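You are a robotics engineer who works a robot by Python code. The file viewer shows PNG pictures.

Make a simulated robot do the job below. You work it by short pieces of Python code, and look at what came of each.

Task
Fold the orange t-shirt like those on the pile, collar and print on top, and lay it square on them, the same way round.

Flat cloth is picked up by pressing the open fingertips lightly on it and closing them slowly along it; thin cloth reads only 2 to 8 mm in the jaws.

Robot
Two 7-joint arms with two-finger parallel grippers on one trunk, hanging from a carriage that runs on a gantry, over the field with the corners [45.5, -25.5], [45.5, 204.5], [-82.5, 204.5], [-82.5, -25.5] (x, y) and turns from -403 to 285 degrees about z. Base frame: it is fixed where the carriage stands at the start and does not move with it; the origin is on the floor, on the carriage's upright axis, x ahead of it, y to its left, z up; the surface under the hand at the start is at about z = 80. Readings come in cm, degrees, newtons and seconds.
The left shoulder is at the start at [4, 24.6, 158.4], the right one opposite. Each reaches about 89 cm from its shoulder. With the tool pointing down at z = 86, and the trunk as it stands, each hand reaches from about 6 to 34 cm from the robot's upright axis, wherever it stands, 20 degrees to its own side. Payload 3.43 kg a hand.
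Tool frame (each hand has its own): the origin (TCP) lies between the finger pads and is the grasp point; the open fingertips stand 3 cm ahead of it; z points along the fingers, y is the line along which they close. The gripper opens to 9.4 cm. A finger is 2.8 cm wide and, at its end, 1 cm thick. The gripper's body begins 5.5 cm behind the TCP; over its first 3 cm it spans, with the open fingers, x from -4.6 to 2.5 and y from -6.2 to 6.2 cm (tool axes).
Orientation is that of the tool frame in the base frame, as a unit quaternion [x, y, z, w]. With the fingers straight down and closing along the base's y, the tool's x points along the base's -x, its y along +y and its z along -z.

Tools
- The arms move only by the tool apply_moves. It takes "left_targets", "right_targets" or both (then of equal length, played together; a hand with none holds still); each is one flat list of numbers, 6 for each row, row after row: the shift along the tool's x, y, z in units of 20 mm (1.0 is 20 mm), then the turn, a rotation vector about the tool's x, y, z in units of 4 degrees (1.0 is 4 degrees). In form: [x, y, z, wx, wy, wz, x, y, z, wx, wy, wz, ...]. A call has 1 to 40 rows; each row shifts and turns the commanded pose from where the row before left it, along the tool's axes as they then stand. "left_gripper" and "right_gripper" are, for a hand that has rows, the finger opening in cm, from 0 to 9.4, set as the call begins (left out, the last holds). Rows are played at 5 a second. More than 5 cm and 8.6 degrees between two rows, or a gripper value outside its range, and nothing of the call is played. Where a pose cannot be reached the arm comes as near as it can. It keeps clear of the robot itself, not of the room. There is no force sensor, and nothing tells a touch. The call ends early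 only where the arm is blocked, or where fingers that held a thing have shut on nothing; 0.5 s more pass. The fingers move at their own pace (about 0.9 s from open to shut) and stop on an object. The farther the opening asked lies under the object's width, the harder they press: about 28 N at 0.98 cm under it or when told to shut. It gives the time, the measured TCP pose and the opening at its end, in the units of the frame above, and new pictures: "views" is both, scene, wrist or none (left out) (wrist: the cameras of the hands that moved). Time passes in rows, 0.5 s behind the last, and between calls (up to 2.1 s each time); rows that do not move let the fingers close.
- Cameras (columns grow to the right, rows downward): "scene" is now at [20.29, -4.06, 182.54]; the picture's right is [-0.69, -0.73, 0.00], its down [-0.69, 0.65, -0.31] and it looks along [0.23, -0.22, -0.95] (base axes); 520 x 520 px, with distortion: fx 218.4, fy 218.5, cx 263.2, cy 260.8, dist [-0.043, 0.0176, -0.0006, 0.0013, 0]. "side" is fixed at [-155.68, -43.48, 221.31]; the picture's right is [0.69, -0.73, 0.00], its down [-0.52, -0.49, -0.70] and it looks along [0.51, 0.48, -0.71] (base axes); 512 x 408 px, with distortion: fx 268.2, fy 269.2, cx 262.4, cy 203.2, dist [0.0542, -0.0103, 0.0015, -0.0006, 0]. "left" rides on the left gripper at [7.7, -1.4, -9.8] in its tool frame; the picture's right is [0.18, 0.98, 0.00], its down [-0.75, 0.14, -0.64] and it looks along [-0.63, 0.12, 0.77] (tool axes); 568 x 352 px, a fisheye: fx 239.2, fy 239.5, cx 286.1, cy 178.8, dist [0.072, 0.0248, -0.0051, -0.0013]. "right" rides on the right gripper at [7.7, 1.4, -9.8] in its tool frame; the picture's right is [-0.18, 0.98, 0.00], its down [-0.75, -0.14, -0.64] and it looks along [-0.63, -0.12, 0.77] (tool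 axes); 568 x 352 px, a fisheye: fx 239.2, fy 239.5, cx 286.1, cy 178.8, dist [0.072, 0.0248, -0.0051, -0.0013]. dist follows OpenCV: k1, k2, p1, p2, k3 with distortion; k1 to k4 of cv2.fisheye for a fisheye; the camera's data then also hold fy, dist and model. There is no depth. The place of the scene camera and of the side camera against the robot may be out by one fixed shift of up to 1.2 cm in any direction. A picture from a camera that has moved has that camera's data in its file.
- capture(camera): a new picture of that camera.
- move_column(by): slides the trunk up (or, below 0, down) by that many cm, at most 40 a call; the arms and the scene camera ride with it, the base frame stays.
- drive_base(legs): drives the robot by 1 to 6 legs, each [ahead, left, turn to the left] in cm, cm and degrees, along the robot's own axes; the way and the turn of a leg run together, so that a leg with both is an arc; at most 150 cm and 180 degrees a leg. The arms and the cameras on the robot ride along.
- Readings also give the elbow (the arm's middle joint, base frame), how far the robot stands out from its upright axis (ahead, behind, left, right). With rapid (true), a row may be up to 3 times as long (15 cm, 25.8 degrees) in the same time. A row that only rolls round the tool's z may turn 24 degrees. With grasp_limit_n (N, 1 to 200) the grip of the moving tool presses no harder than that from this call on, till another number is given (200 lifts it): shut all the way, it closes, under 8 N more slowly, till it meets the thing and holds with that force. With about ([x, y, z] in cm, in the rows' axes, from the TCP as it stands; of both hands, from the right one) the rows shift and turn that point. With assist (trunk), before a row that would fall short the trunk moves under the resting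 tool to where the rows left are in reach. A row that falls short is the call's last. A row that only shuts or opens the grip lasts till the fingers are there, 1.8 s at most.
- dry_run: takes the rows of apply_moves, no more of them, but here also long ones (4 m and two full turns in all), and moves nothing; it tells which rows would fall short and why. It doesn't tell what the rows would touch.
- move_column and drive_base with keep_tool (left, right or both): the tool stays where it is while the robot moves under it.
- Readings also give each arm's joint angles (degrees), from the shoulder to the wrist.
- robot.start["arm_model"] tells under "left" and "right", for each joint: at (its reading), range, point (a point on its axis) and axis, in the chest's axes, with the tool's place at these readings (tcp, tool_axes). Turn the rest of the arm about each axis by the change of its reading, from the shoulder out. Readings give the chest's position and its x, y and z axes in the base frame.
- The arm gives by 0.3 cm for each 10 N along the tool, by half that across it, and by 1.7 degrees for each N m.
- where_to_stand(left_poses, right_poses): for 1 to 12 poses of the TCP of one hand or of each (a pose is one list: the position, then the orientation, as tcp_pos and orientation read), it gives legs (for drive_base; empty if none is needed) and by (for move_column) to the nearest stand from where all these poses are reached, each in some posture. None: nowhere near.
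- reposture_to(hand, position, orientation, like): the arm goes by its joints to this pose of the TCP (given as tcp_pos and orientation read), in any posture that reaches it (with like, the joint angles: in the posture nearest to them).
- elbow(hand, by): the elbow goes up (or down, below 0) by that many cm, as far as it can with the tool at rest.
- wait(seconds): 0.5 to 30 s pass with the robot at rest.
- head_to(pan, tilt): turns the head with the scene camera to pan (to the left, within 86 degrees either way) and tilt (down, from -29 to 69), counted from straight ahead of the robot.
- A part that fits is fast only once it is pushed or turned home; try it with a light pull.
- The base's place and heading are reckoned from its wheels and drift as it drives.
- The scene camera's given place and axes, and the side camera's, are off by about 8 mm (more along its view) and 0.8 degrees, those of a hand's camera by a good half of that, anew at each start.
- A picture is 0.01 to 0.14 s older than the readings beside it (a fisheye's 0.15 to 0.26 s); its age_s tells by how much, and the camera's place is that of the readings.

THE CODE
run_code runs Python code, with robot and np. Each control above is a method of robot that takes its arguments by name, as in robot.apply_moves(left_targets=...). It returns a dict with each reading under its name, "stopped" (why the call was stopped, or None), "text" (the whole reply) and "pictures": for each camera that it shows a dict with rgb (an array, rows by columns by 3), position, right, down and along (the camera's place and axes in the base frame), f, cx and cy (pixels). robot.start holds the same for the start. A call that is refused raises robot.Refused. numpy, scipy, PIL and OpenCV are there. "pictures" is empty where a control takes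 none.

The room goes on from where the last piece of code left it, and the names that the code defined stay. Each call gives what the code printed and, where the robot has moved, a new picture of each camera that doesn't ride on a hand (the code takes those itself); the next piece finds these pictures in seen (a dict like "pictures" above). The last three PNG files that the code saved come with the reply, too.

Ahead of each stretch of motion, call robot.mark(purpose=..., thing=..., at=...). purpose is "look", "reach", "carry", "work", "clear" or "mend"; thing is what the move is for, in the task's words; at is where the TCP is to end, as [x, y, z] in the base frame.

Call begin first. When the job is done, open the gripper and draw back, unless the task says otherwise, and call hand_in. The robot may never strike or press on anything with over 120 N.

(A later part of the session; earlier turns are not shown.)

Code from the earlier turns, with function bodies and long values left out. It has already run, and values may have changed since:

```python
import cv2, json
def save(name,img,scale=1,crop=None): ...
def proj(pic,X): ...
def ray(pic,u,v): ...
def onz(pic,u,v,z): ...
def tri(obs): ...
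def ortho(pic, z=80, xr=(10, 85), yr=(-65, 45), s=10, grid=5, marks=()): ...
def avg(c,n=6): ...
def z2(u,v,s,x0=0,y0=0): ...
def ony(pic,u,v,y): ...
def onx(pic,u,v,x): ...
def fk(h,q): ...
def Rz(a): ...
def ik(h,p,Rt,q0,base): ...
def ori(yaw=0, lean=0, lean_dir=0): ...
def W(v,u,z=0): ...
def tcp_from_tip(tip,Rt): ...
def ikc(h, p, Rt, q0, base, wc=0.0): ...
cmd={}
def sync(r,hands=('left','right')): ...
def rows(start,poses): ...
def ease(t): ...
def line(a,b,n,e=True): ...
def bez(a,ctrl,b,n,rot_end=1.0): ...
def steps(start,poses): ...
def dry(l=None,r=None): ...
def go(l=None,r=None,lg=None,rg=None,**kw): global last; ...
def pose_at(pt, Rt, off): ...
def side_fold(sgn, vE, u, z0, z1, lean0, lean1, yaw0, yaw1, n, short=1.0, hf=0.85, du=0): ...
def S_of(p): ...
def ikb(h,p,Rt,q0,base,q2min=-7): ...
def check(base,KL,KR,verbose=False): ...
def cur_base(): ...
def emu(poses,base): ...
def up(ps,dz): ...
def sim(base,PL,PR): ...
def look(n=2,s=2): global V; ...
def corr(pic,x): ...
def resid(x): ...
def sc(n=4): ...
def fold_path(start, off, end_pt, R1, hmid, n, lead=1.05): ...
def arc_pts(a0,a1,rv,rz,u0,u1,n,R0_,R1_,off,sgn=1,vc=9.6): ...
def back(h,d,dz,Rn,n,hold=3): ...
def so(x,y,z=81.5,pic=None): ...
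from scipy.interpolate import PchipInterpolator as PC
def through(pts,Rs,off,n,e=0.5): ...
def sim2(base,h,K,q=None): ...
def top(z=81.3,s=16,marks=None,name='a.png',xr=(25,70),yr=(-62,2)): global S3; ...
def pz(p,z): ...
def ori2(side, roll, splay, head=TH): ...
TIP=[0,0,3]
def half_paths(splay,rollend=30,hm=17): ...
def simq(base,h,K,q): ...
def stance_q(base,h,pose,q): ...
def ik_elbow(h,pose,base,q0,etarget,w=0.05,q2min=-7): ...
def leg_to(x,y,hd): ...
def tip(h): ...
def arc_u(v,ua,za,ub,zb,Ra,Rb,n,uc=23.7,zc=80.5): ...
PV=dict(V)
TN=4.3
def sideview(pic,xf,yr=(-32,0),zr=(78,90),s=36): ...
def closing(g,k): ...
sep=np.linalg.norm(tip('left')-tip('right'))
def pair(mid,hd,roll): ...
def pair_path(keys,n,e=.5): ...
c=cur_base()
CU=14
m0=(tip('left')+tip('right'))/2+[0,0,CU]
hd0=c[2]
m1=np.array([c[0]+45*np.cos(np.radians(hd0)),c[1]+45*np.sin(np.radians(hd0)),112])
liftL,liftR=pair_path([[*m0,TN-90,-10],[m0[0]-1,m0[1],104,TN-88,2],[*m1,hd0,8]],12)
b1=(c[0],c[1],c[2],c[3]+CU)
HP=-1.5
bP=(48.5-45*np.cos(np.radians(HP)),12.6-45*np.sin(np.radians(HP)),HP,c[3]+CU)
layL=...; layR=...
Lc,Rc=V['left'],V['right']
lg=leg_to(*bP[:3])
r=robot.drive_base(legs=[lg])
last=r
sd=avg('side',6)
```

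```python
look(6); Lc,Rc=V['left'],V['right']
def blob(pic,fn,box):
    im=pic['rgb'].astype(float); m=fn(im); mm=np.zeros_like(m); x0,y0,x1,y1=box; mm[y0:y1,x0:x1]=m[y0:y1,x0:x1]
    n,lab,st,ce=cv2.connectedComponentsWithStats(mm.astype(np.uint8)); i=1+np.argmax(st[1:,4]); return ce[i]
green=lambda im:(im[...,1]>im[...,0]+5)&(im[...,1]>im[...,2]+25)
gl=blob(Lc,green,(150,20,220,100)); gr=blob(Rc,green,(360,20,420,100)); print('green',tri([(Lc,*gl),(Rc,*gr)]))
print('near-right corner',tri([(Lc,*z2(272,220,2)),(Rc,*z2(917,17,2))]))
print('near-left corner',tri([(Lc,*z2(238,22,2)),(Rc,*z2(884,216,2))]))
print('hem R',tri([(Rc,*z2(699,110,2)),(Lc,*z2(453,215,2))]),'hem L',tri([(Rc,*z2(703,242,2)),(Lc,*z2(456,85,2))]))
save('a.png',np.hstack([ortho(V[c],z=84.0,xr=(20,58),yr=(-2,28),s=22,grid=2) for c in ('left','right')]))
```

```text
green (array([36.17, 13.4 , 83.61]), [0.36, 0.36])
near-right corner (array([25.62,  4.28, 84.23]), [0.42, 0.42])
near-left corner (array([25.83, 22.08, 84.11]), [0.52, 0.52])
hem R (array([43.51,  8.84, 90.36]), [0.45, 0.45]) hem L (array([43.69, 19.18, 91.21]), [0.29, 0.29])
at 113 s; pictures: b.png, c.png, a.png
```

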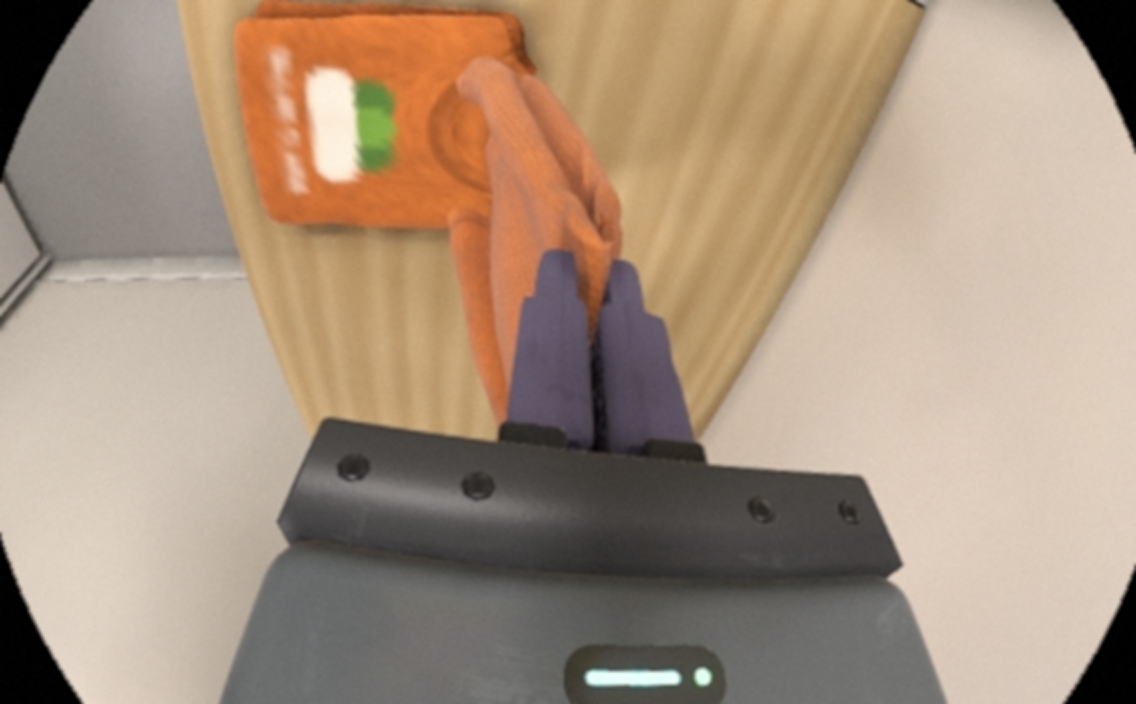

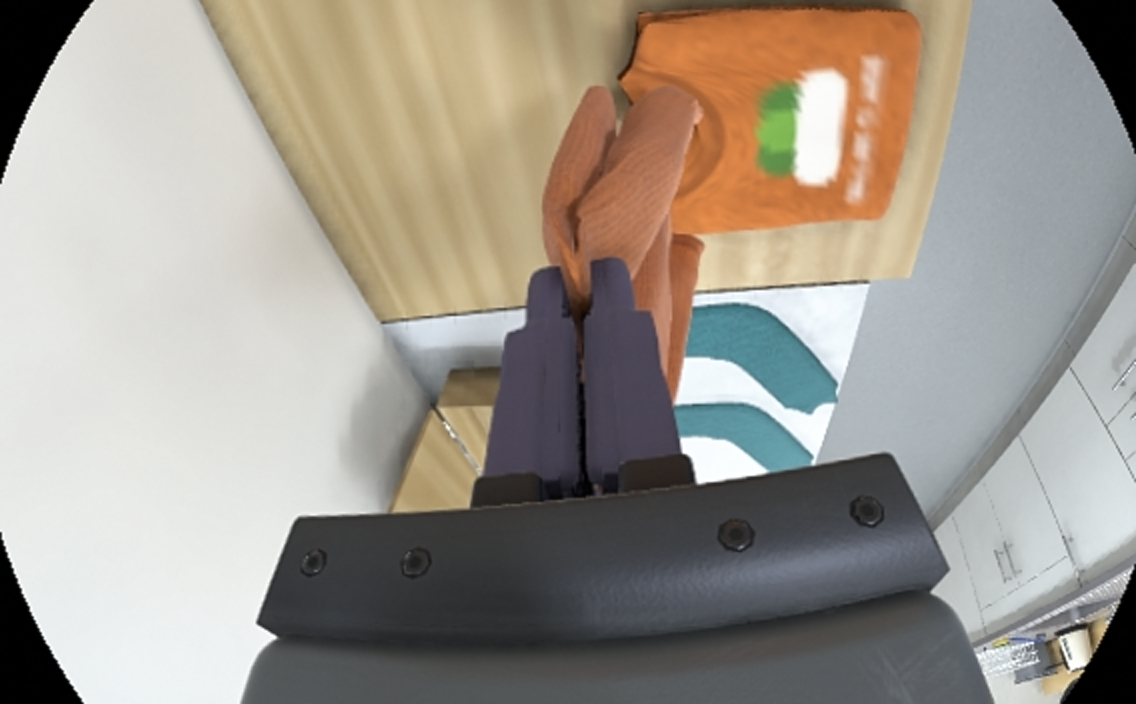

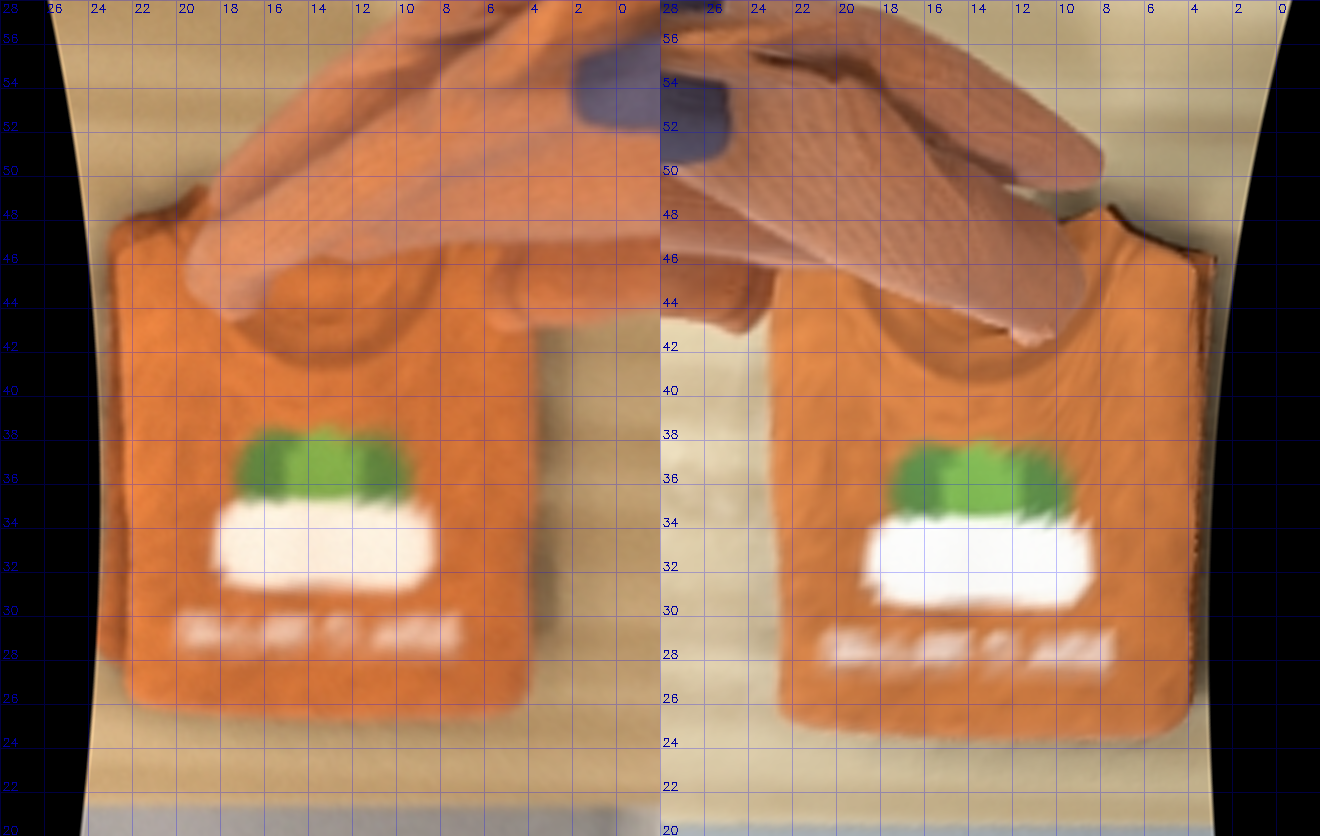

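```python
mid=(tip('left')+tip('right'))/2; HP=-0.7; YC=13.0
keys=[[*mid,-1.5,8],[52.8,12.8,108.6,HP,6],[53.2,12.85,105.8,HP,6],[49,12.9,105,HP,9],[45,YC,104,HP,13],[41.5,YC,101.8,HP,18],[36,YC,97,HP,27]]
l,r_=pair_path(keys,20,.4)
l2,r2=pair_path([keys[-1],[30.5,YC,91.8,HP,40],[26.6,YC,87,HP,52]],10)
d=dry(l+l2,r_+r2); print(d,steps(cmd['left'],l))
if d.startswith('every'):
    robot.mark(purpose="carry",thing="folded orange t-shirt onto the pile",at=[24.3,13.0,89])
    res=go(l,r_); look(3); sd=avg('side',6); save('a.png',sd['rgb'],10,(330,110,430,200))
```

```text
every row is in reach (np.float64(2.08), np.float64(1.96))
t 117.4 stopped None chest z 160.48
  left [34.7  19.62 99.67] err [-0.03  0.03  0.01] ang 0.28 w 0.78 q [-12.8, 18.0, -50.2, 98.2, 26.8, -51.7, -62.7] elb [3.5, 46.6, 127.9]
  right [34.57  6.45 99.63] err [ 0.    0.01 -0.03] ang 0.2 w 0.63 q [48.8, 26.1, -121.1, 98.9, -6.7, -60.0, 33.1] elb [29.6, -24.0, 138.4]
at 117 s; pictures: scene, side, b.png, c.png, a.png
```

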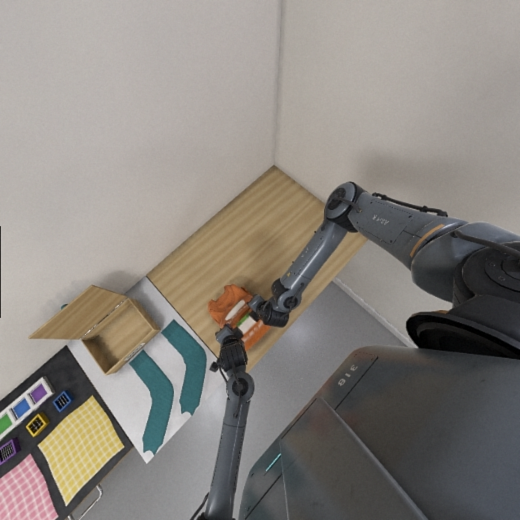

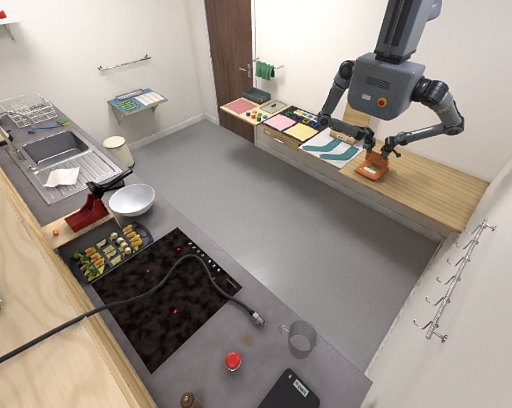

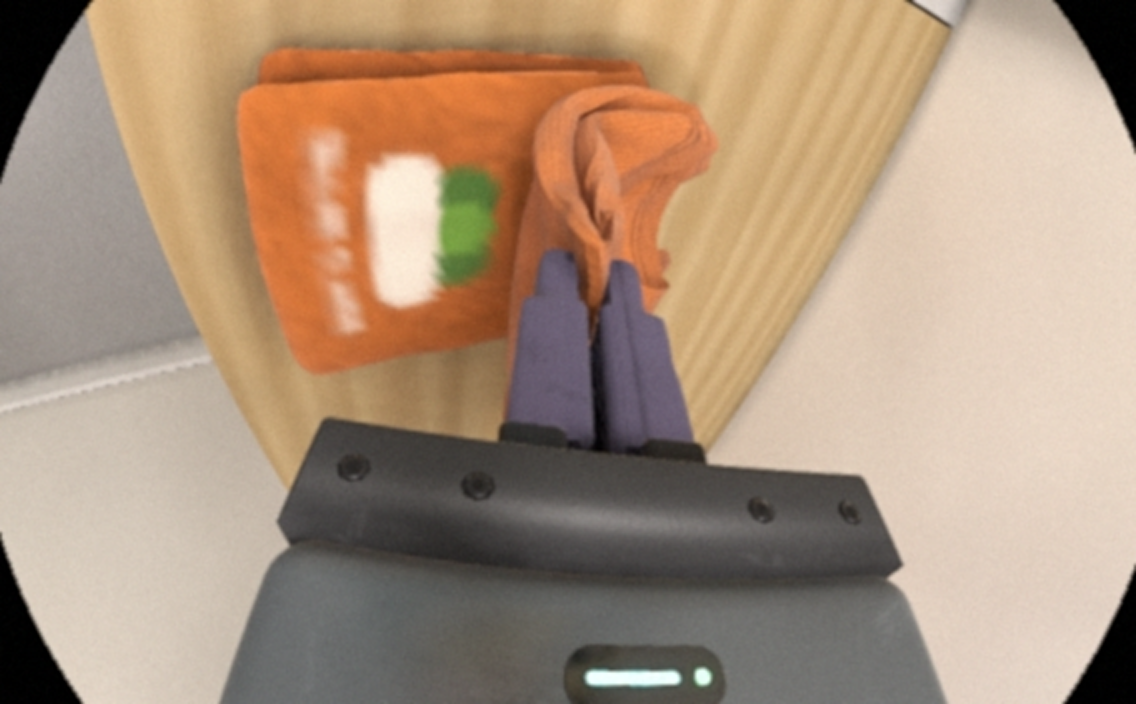

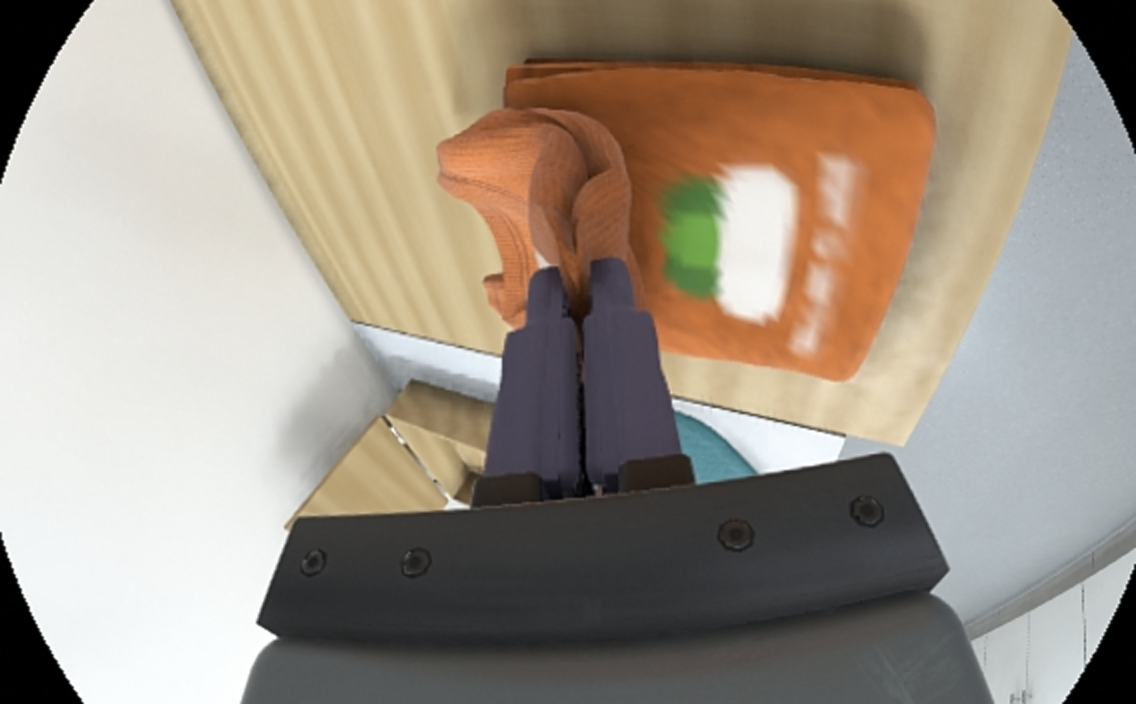

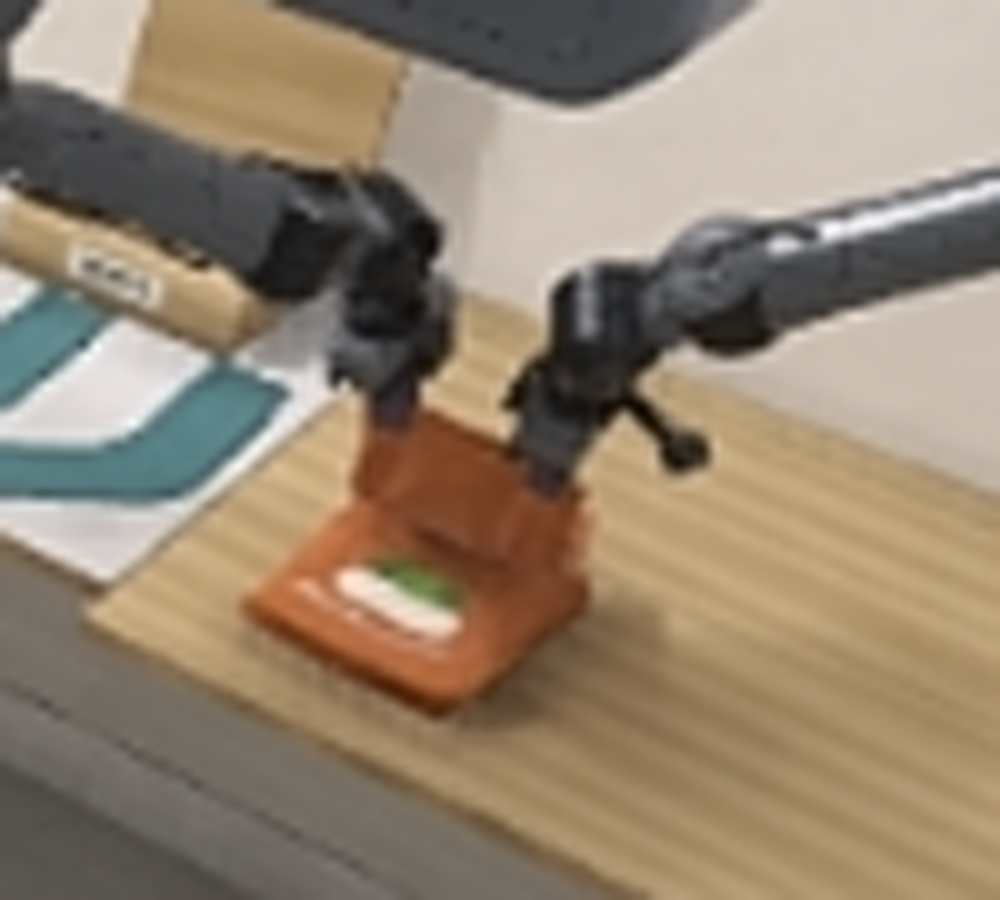

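```python
look(5); Lc,Rc=V['left'],V['right']; S3=sc(8)
gl=blob(Lc,green,(200,60,270,160)); gr=blob(Rc,green,(310,70,380,160)); print('green',tri([(Lc,*gl),(Rc,*gr)]))
print('right collar tip',tri([(Rc,*z2(438,175,2)),(Lc,*z2(668,255,2))]),'left collar tip',tri([(Rc,*z2(484,280,2)),(Lc,*z2(706,172,2))]))
save('a.png',ortho(S3,z=85,xr=(20,60),yr=(-4,30),s=24,grid=2))
save('b.png',Lc['rgb'],6,(240,20,380,180)); save('c.png',Rc['rgb'],6,(200,25,340,185))
```

```text
green (array([36.13, 13.62, 83.42]), [0.33, 0.33])
right collar tip (array([52.75,  9.34, 84.18]), [0.38, 0.38]) left collar tip (array([51.29, 17.44, 85.73]), [0.11, 0.11])
at 117 s; pictures: a.png, b.png, c.png
```

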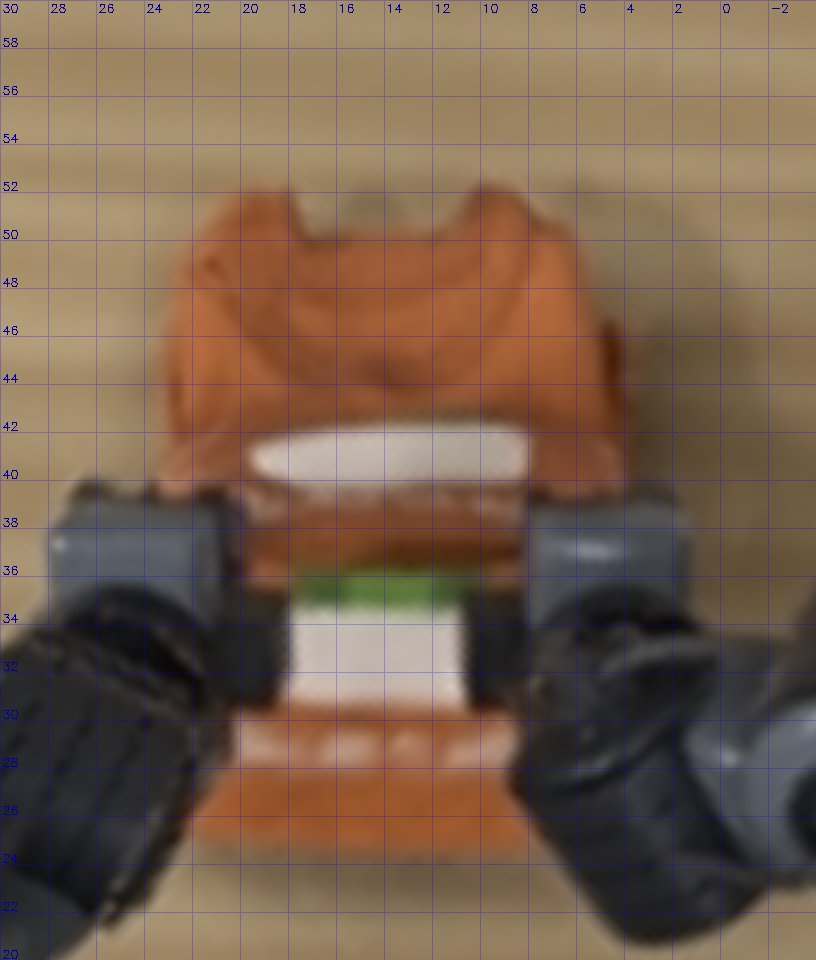

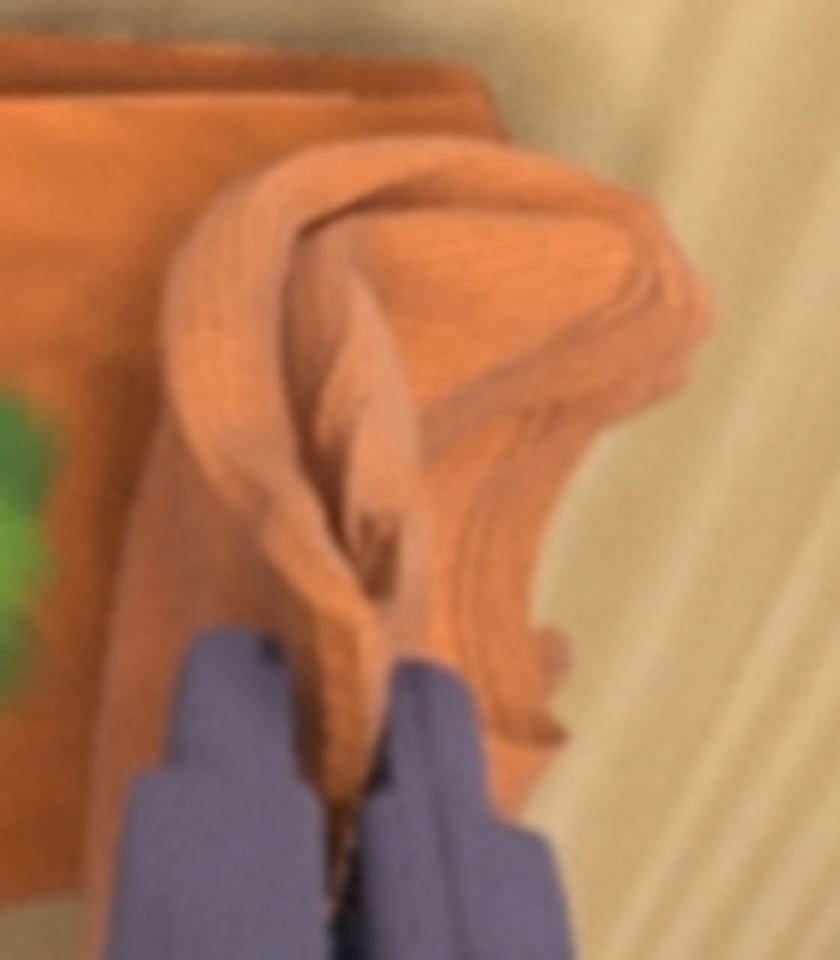

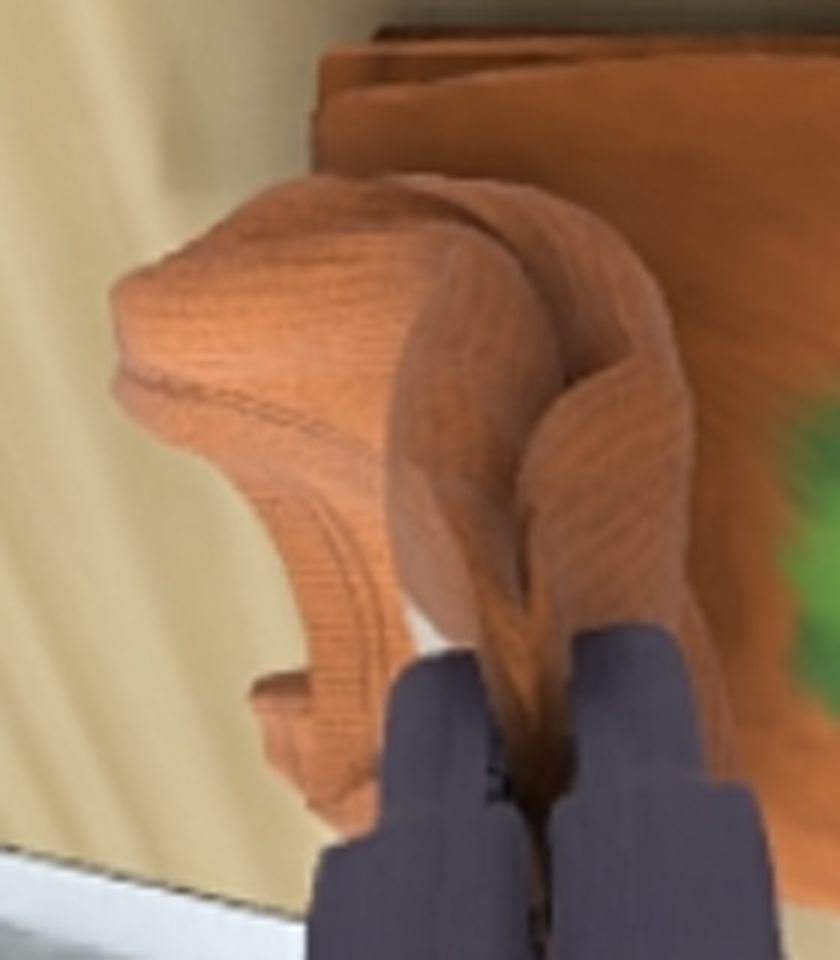

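```python
l2,r2=pair_path([keys[-1],[30.8,YC,93,HP,38],[27.9,YC,89.5,HP,47],[26.7,YC,86.4,HP,54]],12)
d=dry(l2,r2); print(d,steps(cmd['left'],l2))
if d.startswith('every'):
    res=go(l2,r2); look(4); S3=sc(8)
    save('a.png',ortho(S3,z=86,xr=(20,60),yr=(-4,30),s=24,grid=2))
```

```text
every row is in reach (np.float64(1.67), np.float64(2.92))
t 120.9 stopped None chest z 160.47
  left [24.28 19.58 88.15] err [-0.09 -0.02 -0.  ] ang 0.28 w 0.76 q [-16.5, 4.6, -61.9, 51.8, 50.9, 4.6, -52.4] elb [0.4, 38.5, 127.5]
  right [24.23  6.49 88.15] err [ 0.02  0.03 -0.  ] ang 0.36 w 0.61 q [14.7, 4.3, -142.0, 45.9, 64.5, -54.7, -1.6] elb [13.4, -11.7, 127.0]
at 121 s; pictures: scene, side, b.png, c.png, a.png
```

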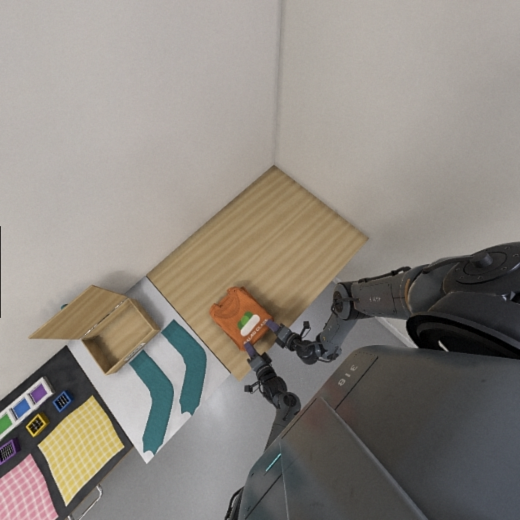

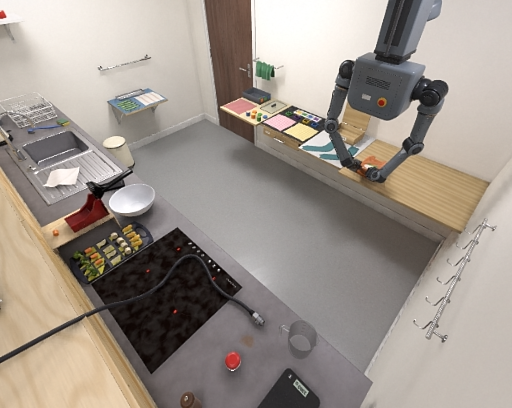

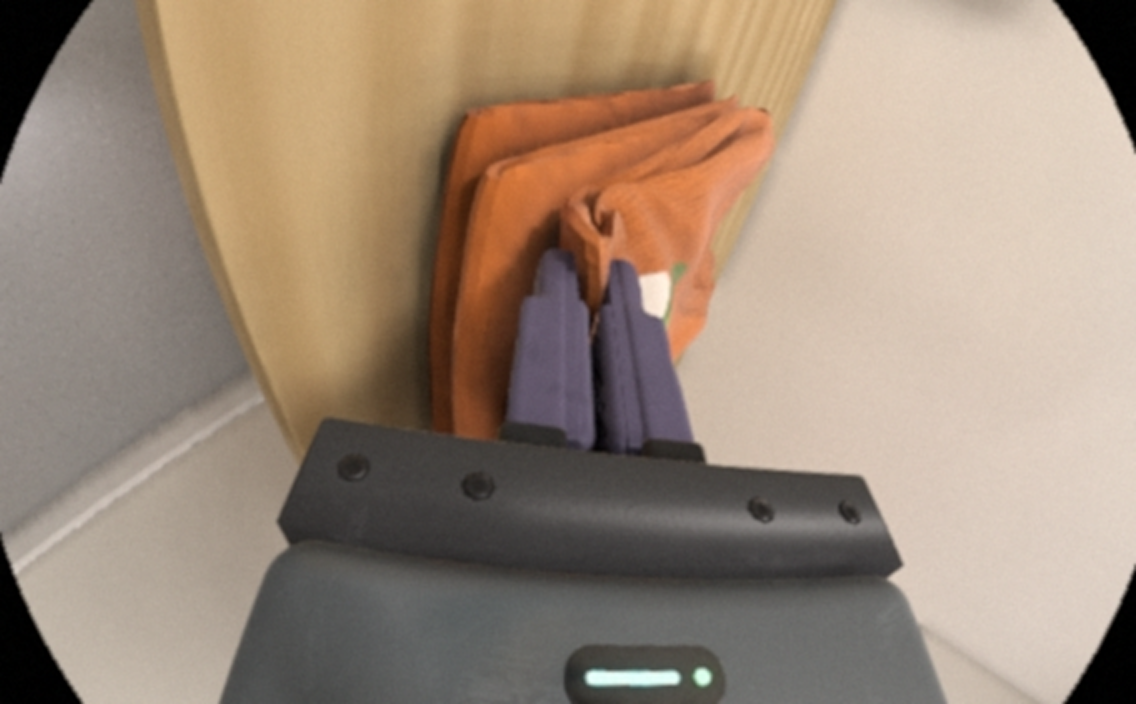

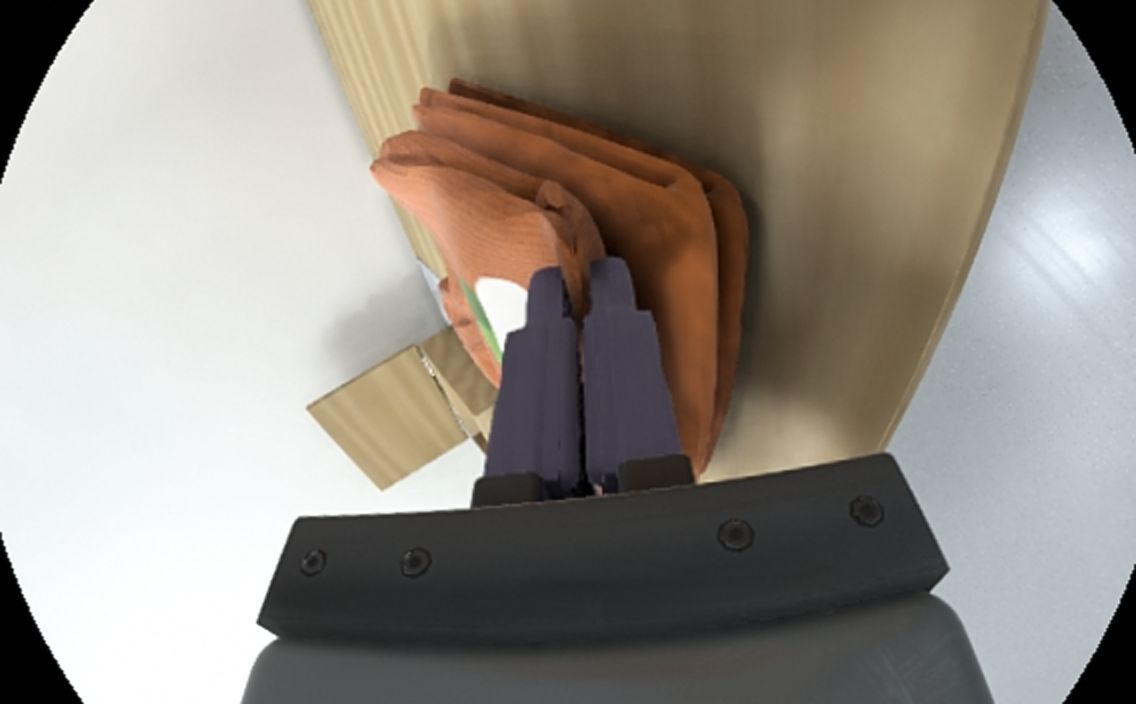

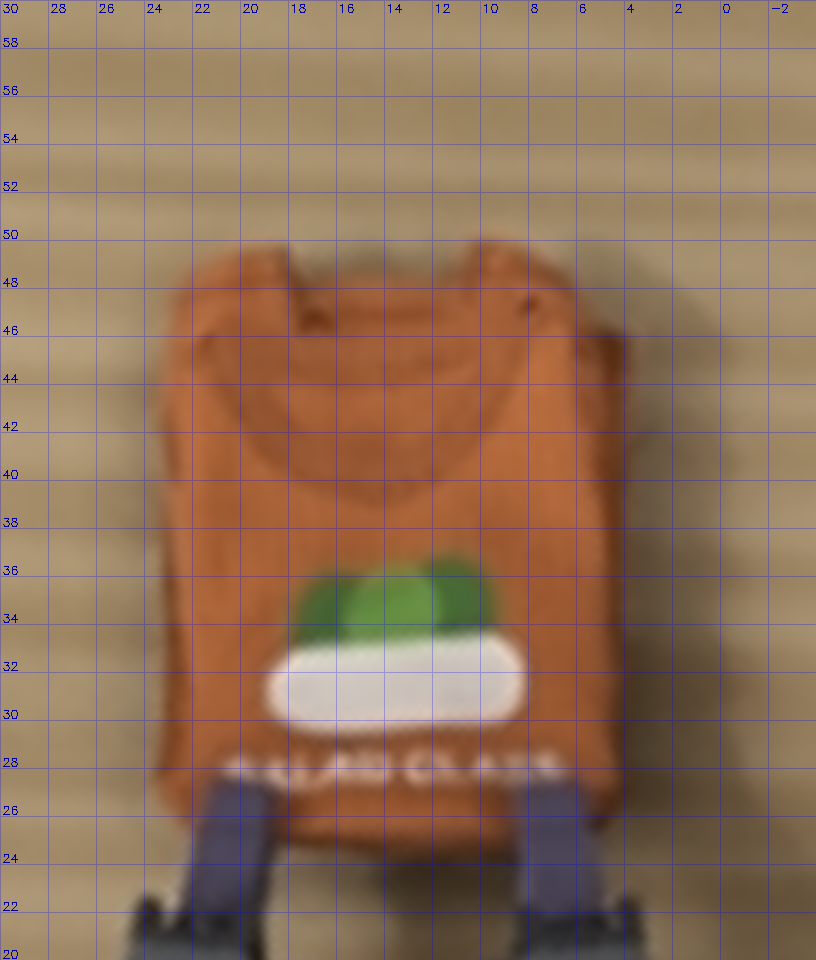

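```python
eL=(cmd['left'][0]+[-.1,0,-.2],Rz(-2)@cmd['left'][1]); eR=(cmd['right'][0]+[-.8,0,-.2],Rz(-2)@cmd['right'][1])
eL=pose_at(tip('left')+[-.1,-.1,-.2],eL[1],TIP); eR=pose_at(tip('right')+[-.8,-.1,-.2],eR[1],TIP)
l=line(cmd['left'],eL,3); r_=line(cmd['right'],eR,3); d=dry(l,r_); print(d)
if d.startswith('every'):
    res=go(l,r_); S3=sc(8); save('a.png',ortho(S3,z=86,xr=(20,60),yr=(-4,30),s=24,grid=2))
def release(h):
    p,Q=cmd[h]; upv=Q[:,1]*np.sign(Q[2,1]); a=(p+1.0*upv,Q); b=(a[0]+[-5.5,0,0.3],Q); c_=(b[0]+[-3,0,10],Q)
    return [cmd[h]]+line(cmd[h],a,2,False)+[a]+through([a[0],a[0]+[-3,0,0],b[0],b[0]+[-2.2,0,3.5],c_[0]],[Q]*5,[0,0,0],11)
print(dry(release('left'),release('right')))
```

```text
every row is in reach
t 122.1 stopped None chest z 160.5
  left [24.19 19.63 87.93] err [-0.09  0.04 -0.02] ang 0.22 w 0.76 q [-16.2, 5.4, -62.6, 51.6, 49.8, 5.5, -52.2] elb [0.6, 39.0, 127.5]
  right [23.4   6.4  87.91] err [ 0.   -0.04 -0.04] ang 0.23 w 0.61 q [10.6, 4.3, -136.2, 42.6, 66.1, -50.5, -4.4] elb [11.3, -11.4, 126.7]
every row is in reach
at 122 s; pictures: scene, side, a.png
```

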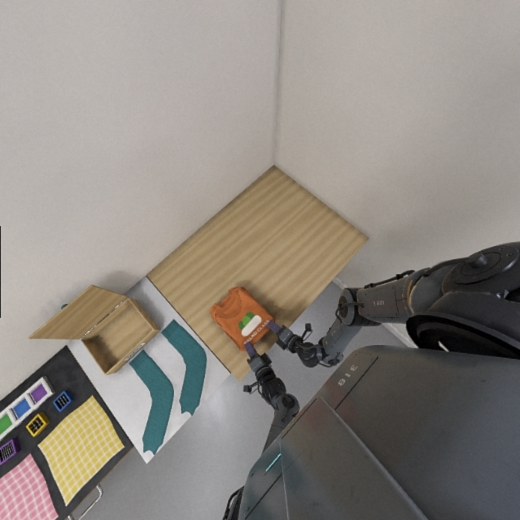

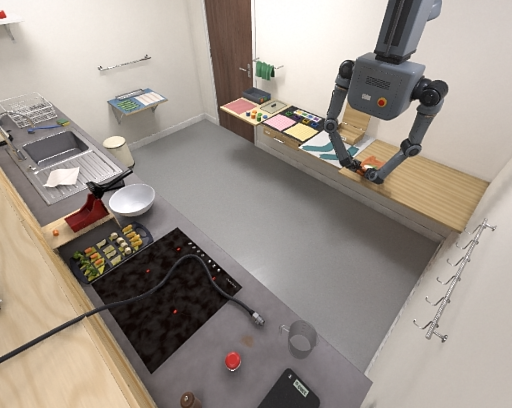

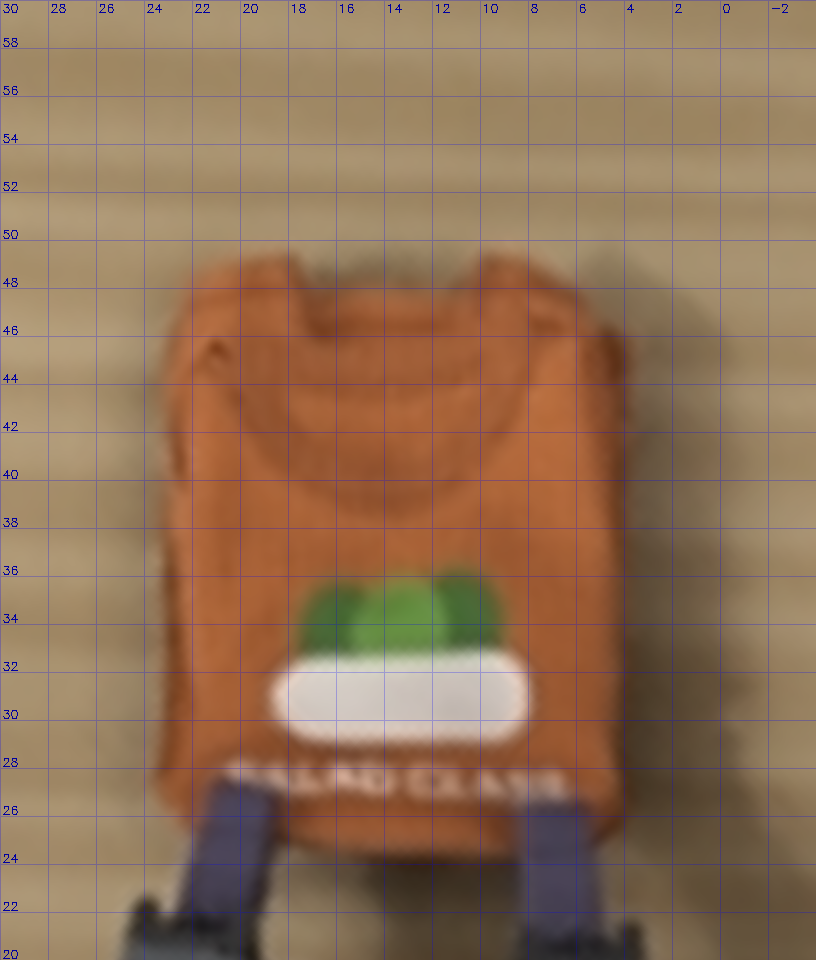

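```python
l,r_=release('left'),release('right')
robot.mark(purpose="clear",thing="folded orange t-shirt",at=list(l[-1][0]))
res=go(l,r_,5,5); look(5); S3=sc(8)
save('a.png',ortho(S3,z=86,xr=(20,60),yr=(-4,30),s=24,grid=2))
```

```text
t 126.2 stopped None chest z 160.49
  left [16.23 19.66 99.03] err [-0.14  0.1  -0.03] ang 0.18 w 4.98 q [-29.2, 18.5, -70.0, 84.9, 61.1, -1.9, -66.8] elb [-6.3, 46.7, 131.1]
  right [15.47  6.39 99.06] err [-0.01 -0.02 -0.  ] ang 0.25 w 5.0 q [-9.1, 19.9, -103.2, 79.0, 83.5, -22.2, -53.3] elb [1.1, -19.4, 128.1]
at 126 s; pictures: scene, side, b.png, c.png, a.png
```

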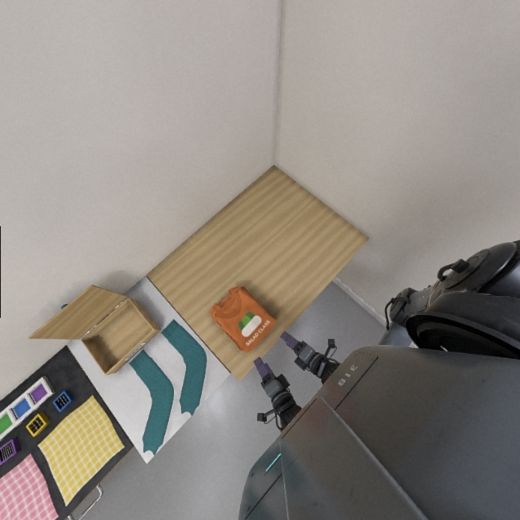

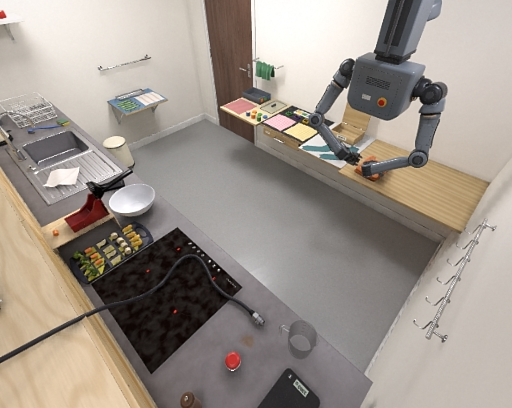

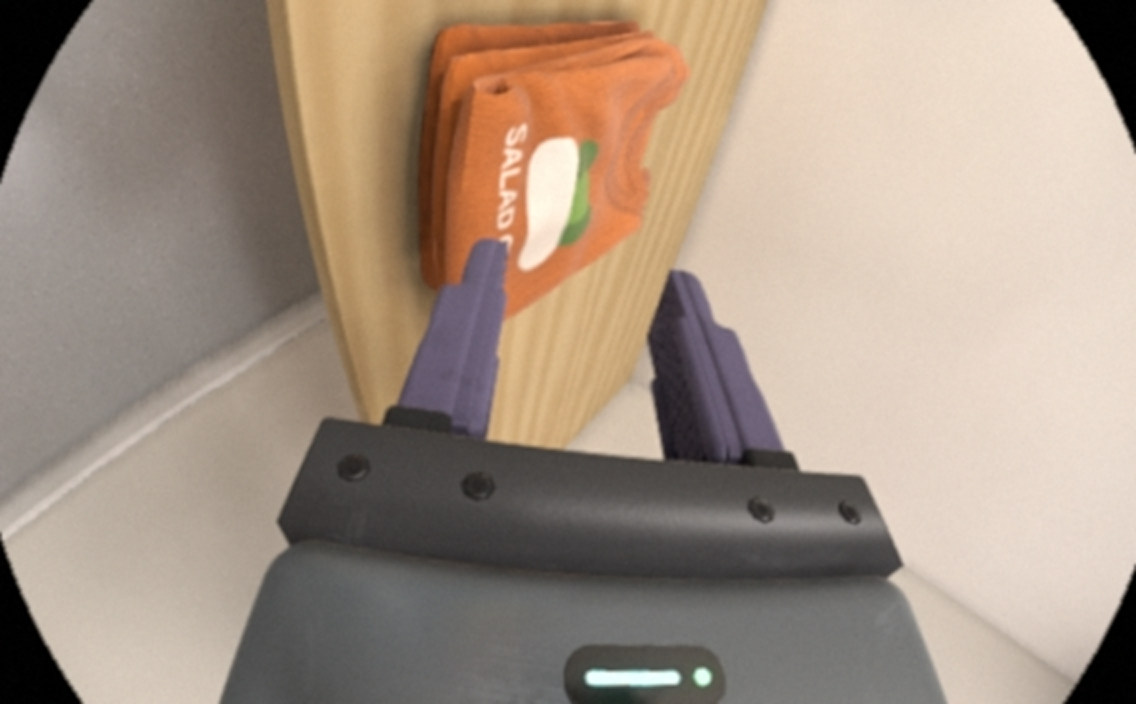

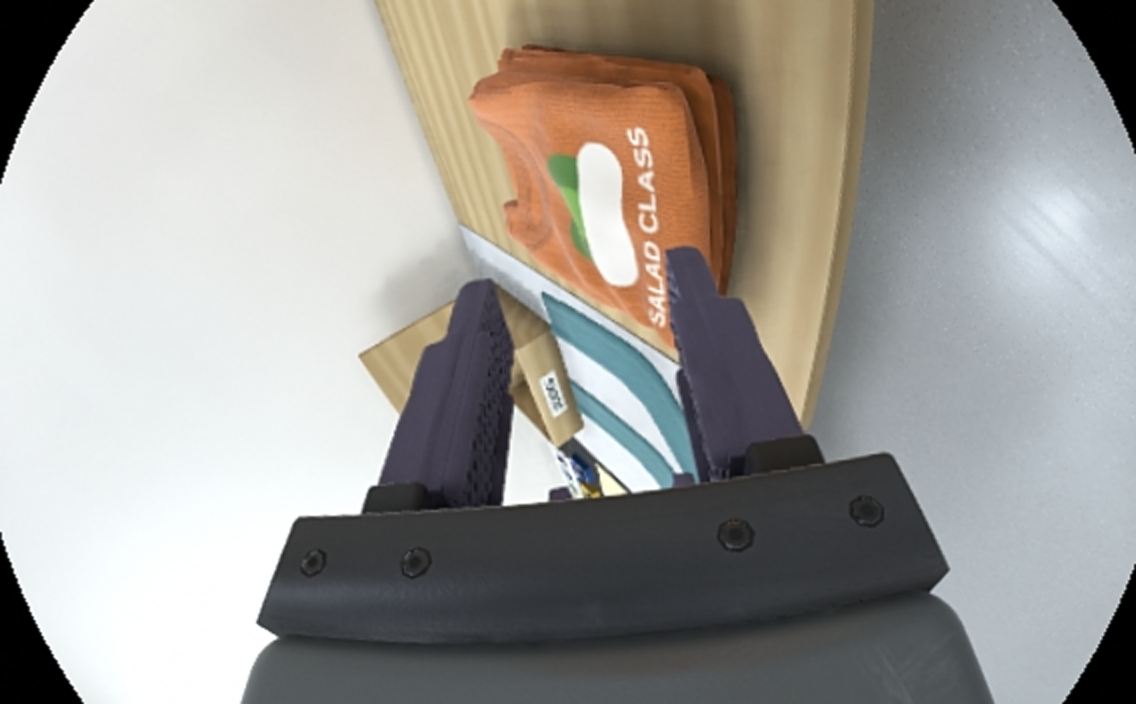

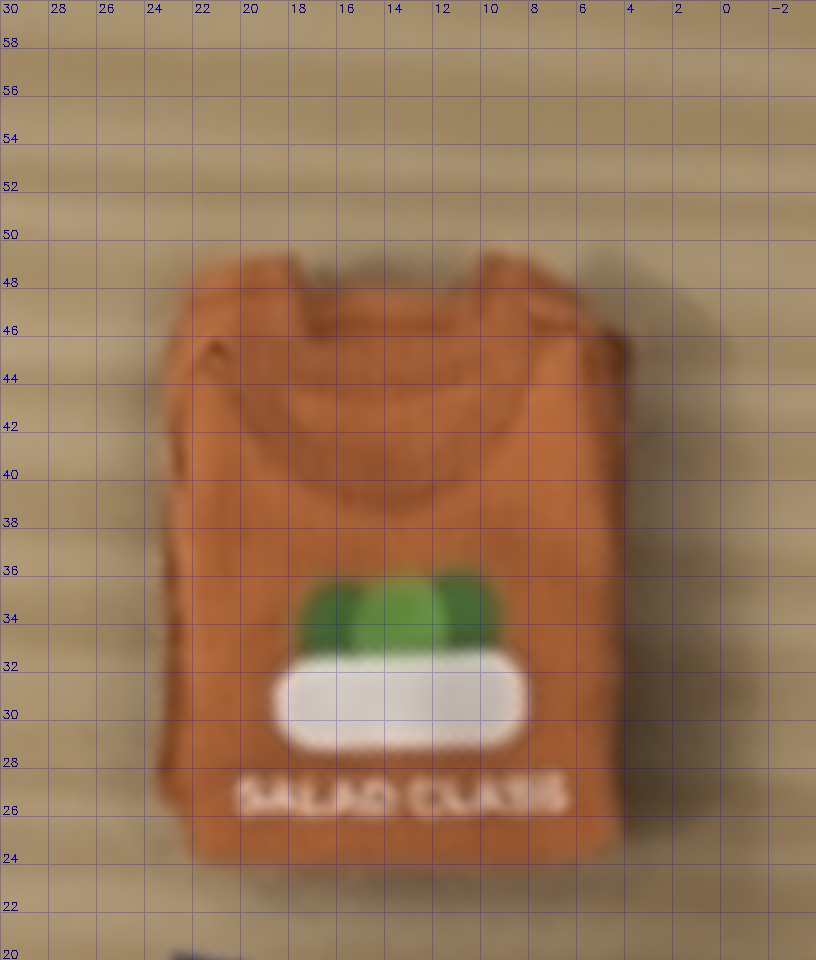

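```python
Lc,Rc=V['left'],V['right']
save('a.png',Lc['rgb'],7,(200,0,360,170)); save('b.png',Rc['rgb'],7,(225,10,385,180))
print('S first',tri([(Lc,*z2(516,126,2)),(Rc,*z2(658,325,2))]))
print('white left',tri([(Lc,*z2(556,138,2)),(Rc,*z2(626,286,2))]),'white right',tri([(Lc,*z2(526,269,2)),(Rc,*z2(594,143,2))]))
gl=blob(Lc,green,(270,60,310,130)); gr=blob(Rc,green,(265,70,305,135)); gs=blob(S3,green,(230,305,260,335)); print('green',tri([(Lc,*gl),(Rc,*gr),(S3,*gs)]))
print('right collar tip',tri([(Lc,*z2(641,222,2)),(Rc,*z2(470,97,2))]))
a=ortho(PV['scene'],z=84.2,xr=(20,54),yr=(-2,28),s=20,grid=2); b=ortho(S3,z=86.5,xr=(20,54),yr=(-2,28),s=20,grid=2); save('c.png',np.hstack([a,b]))
```

```text
S first (array([26.09, 19.57, 87.55]), [0.21, 0.21])
white left (array([29.55, 18.05, 87.36]), [0.39, 0.39]) white right (array([30.06,  7.78, 86.71]), [0.16, 0.16])
green (array([33.95, 12.67, 87.17]), [0.35, 0.45, 0.67])
right collar tip (array([45.84,  5.72, 87.16]), [0.14, 0.14])
at 126 s; pictures: a.png, b.png, c.png
```

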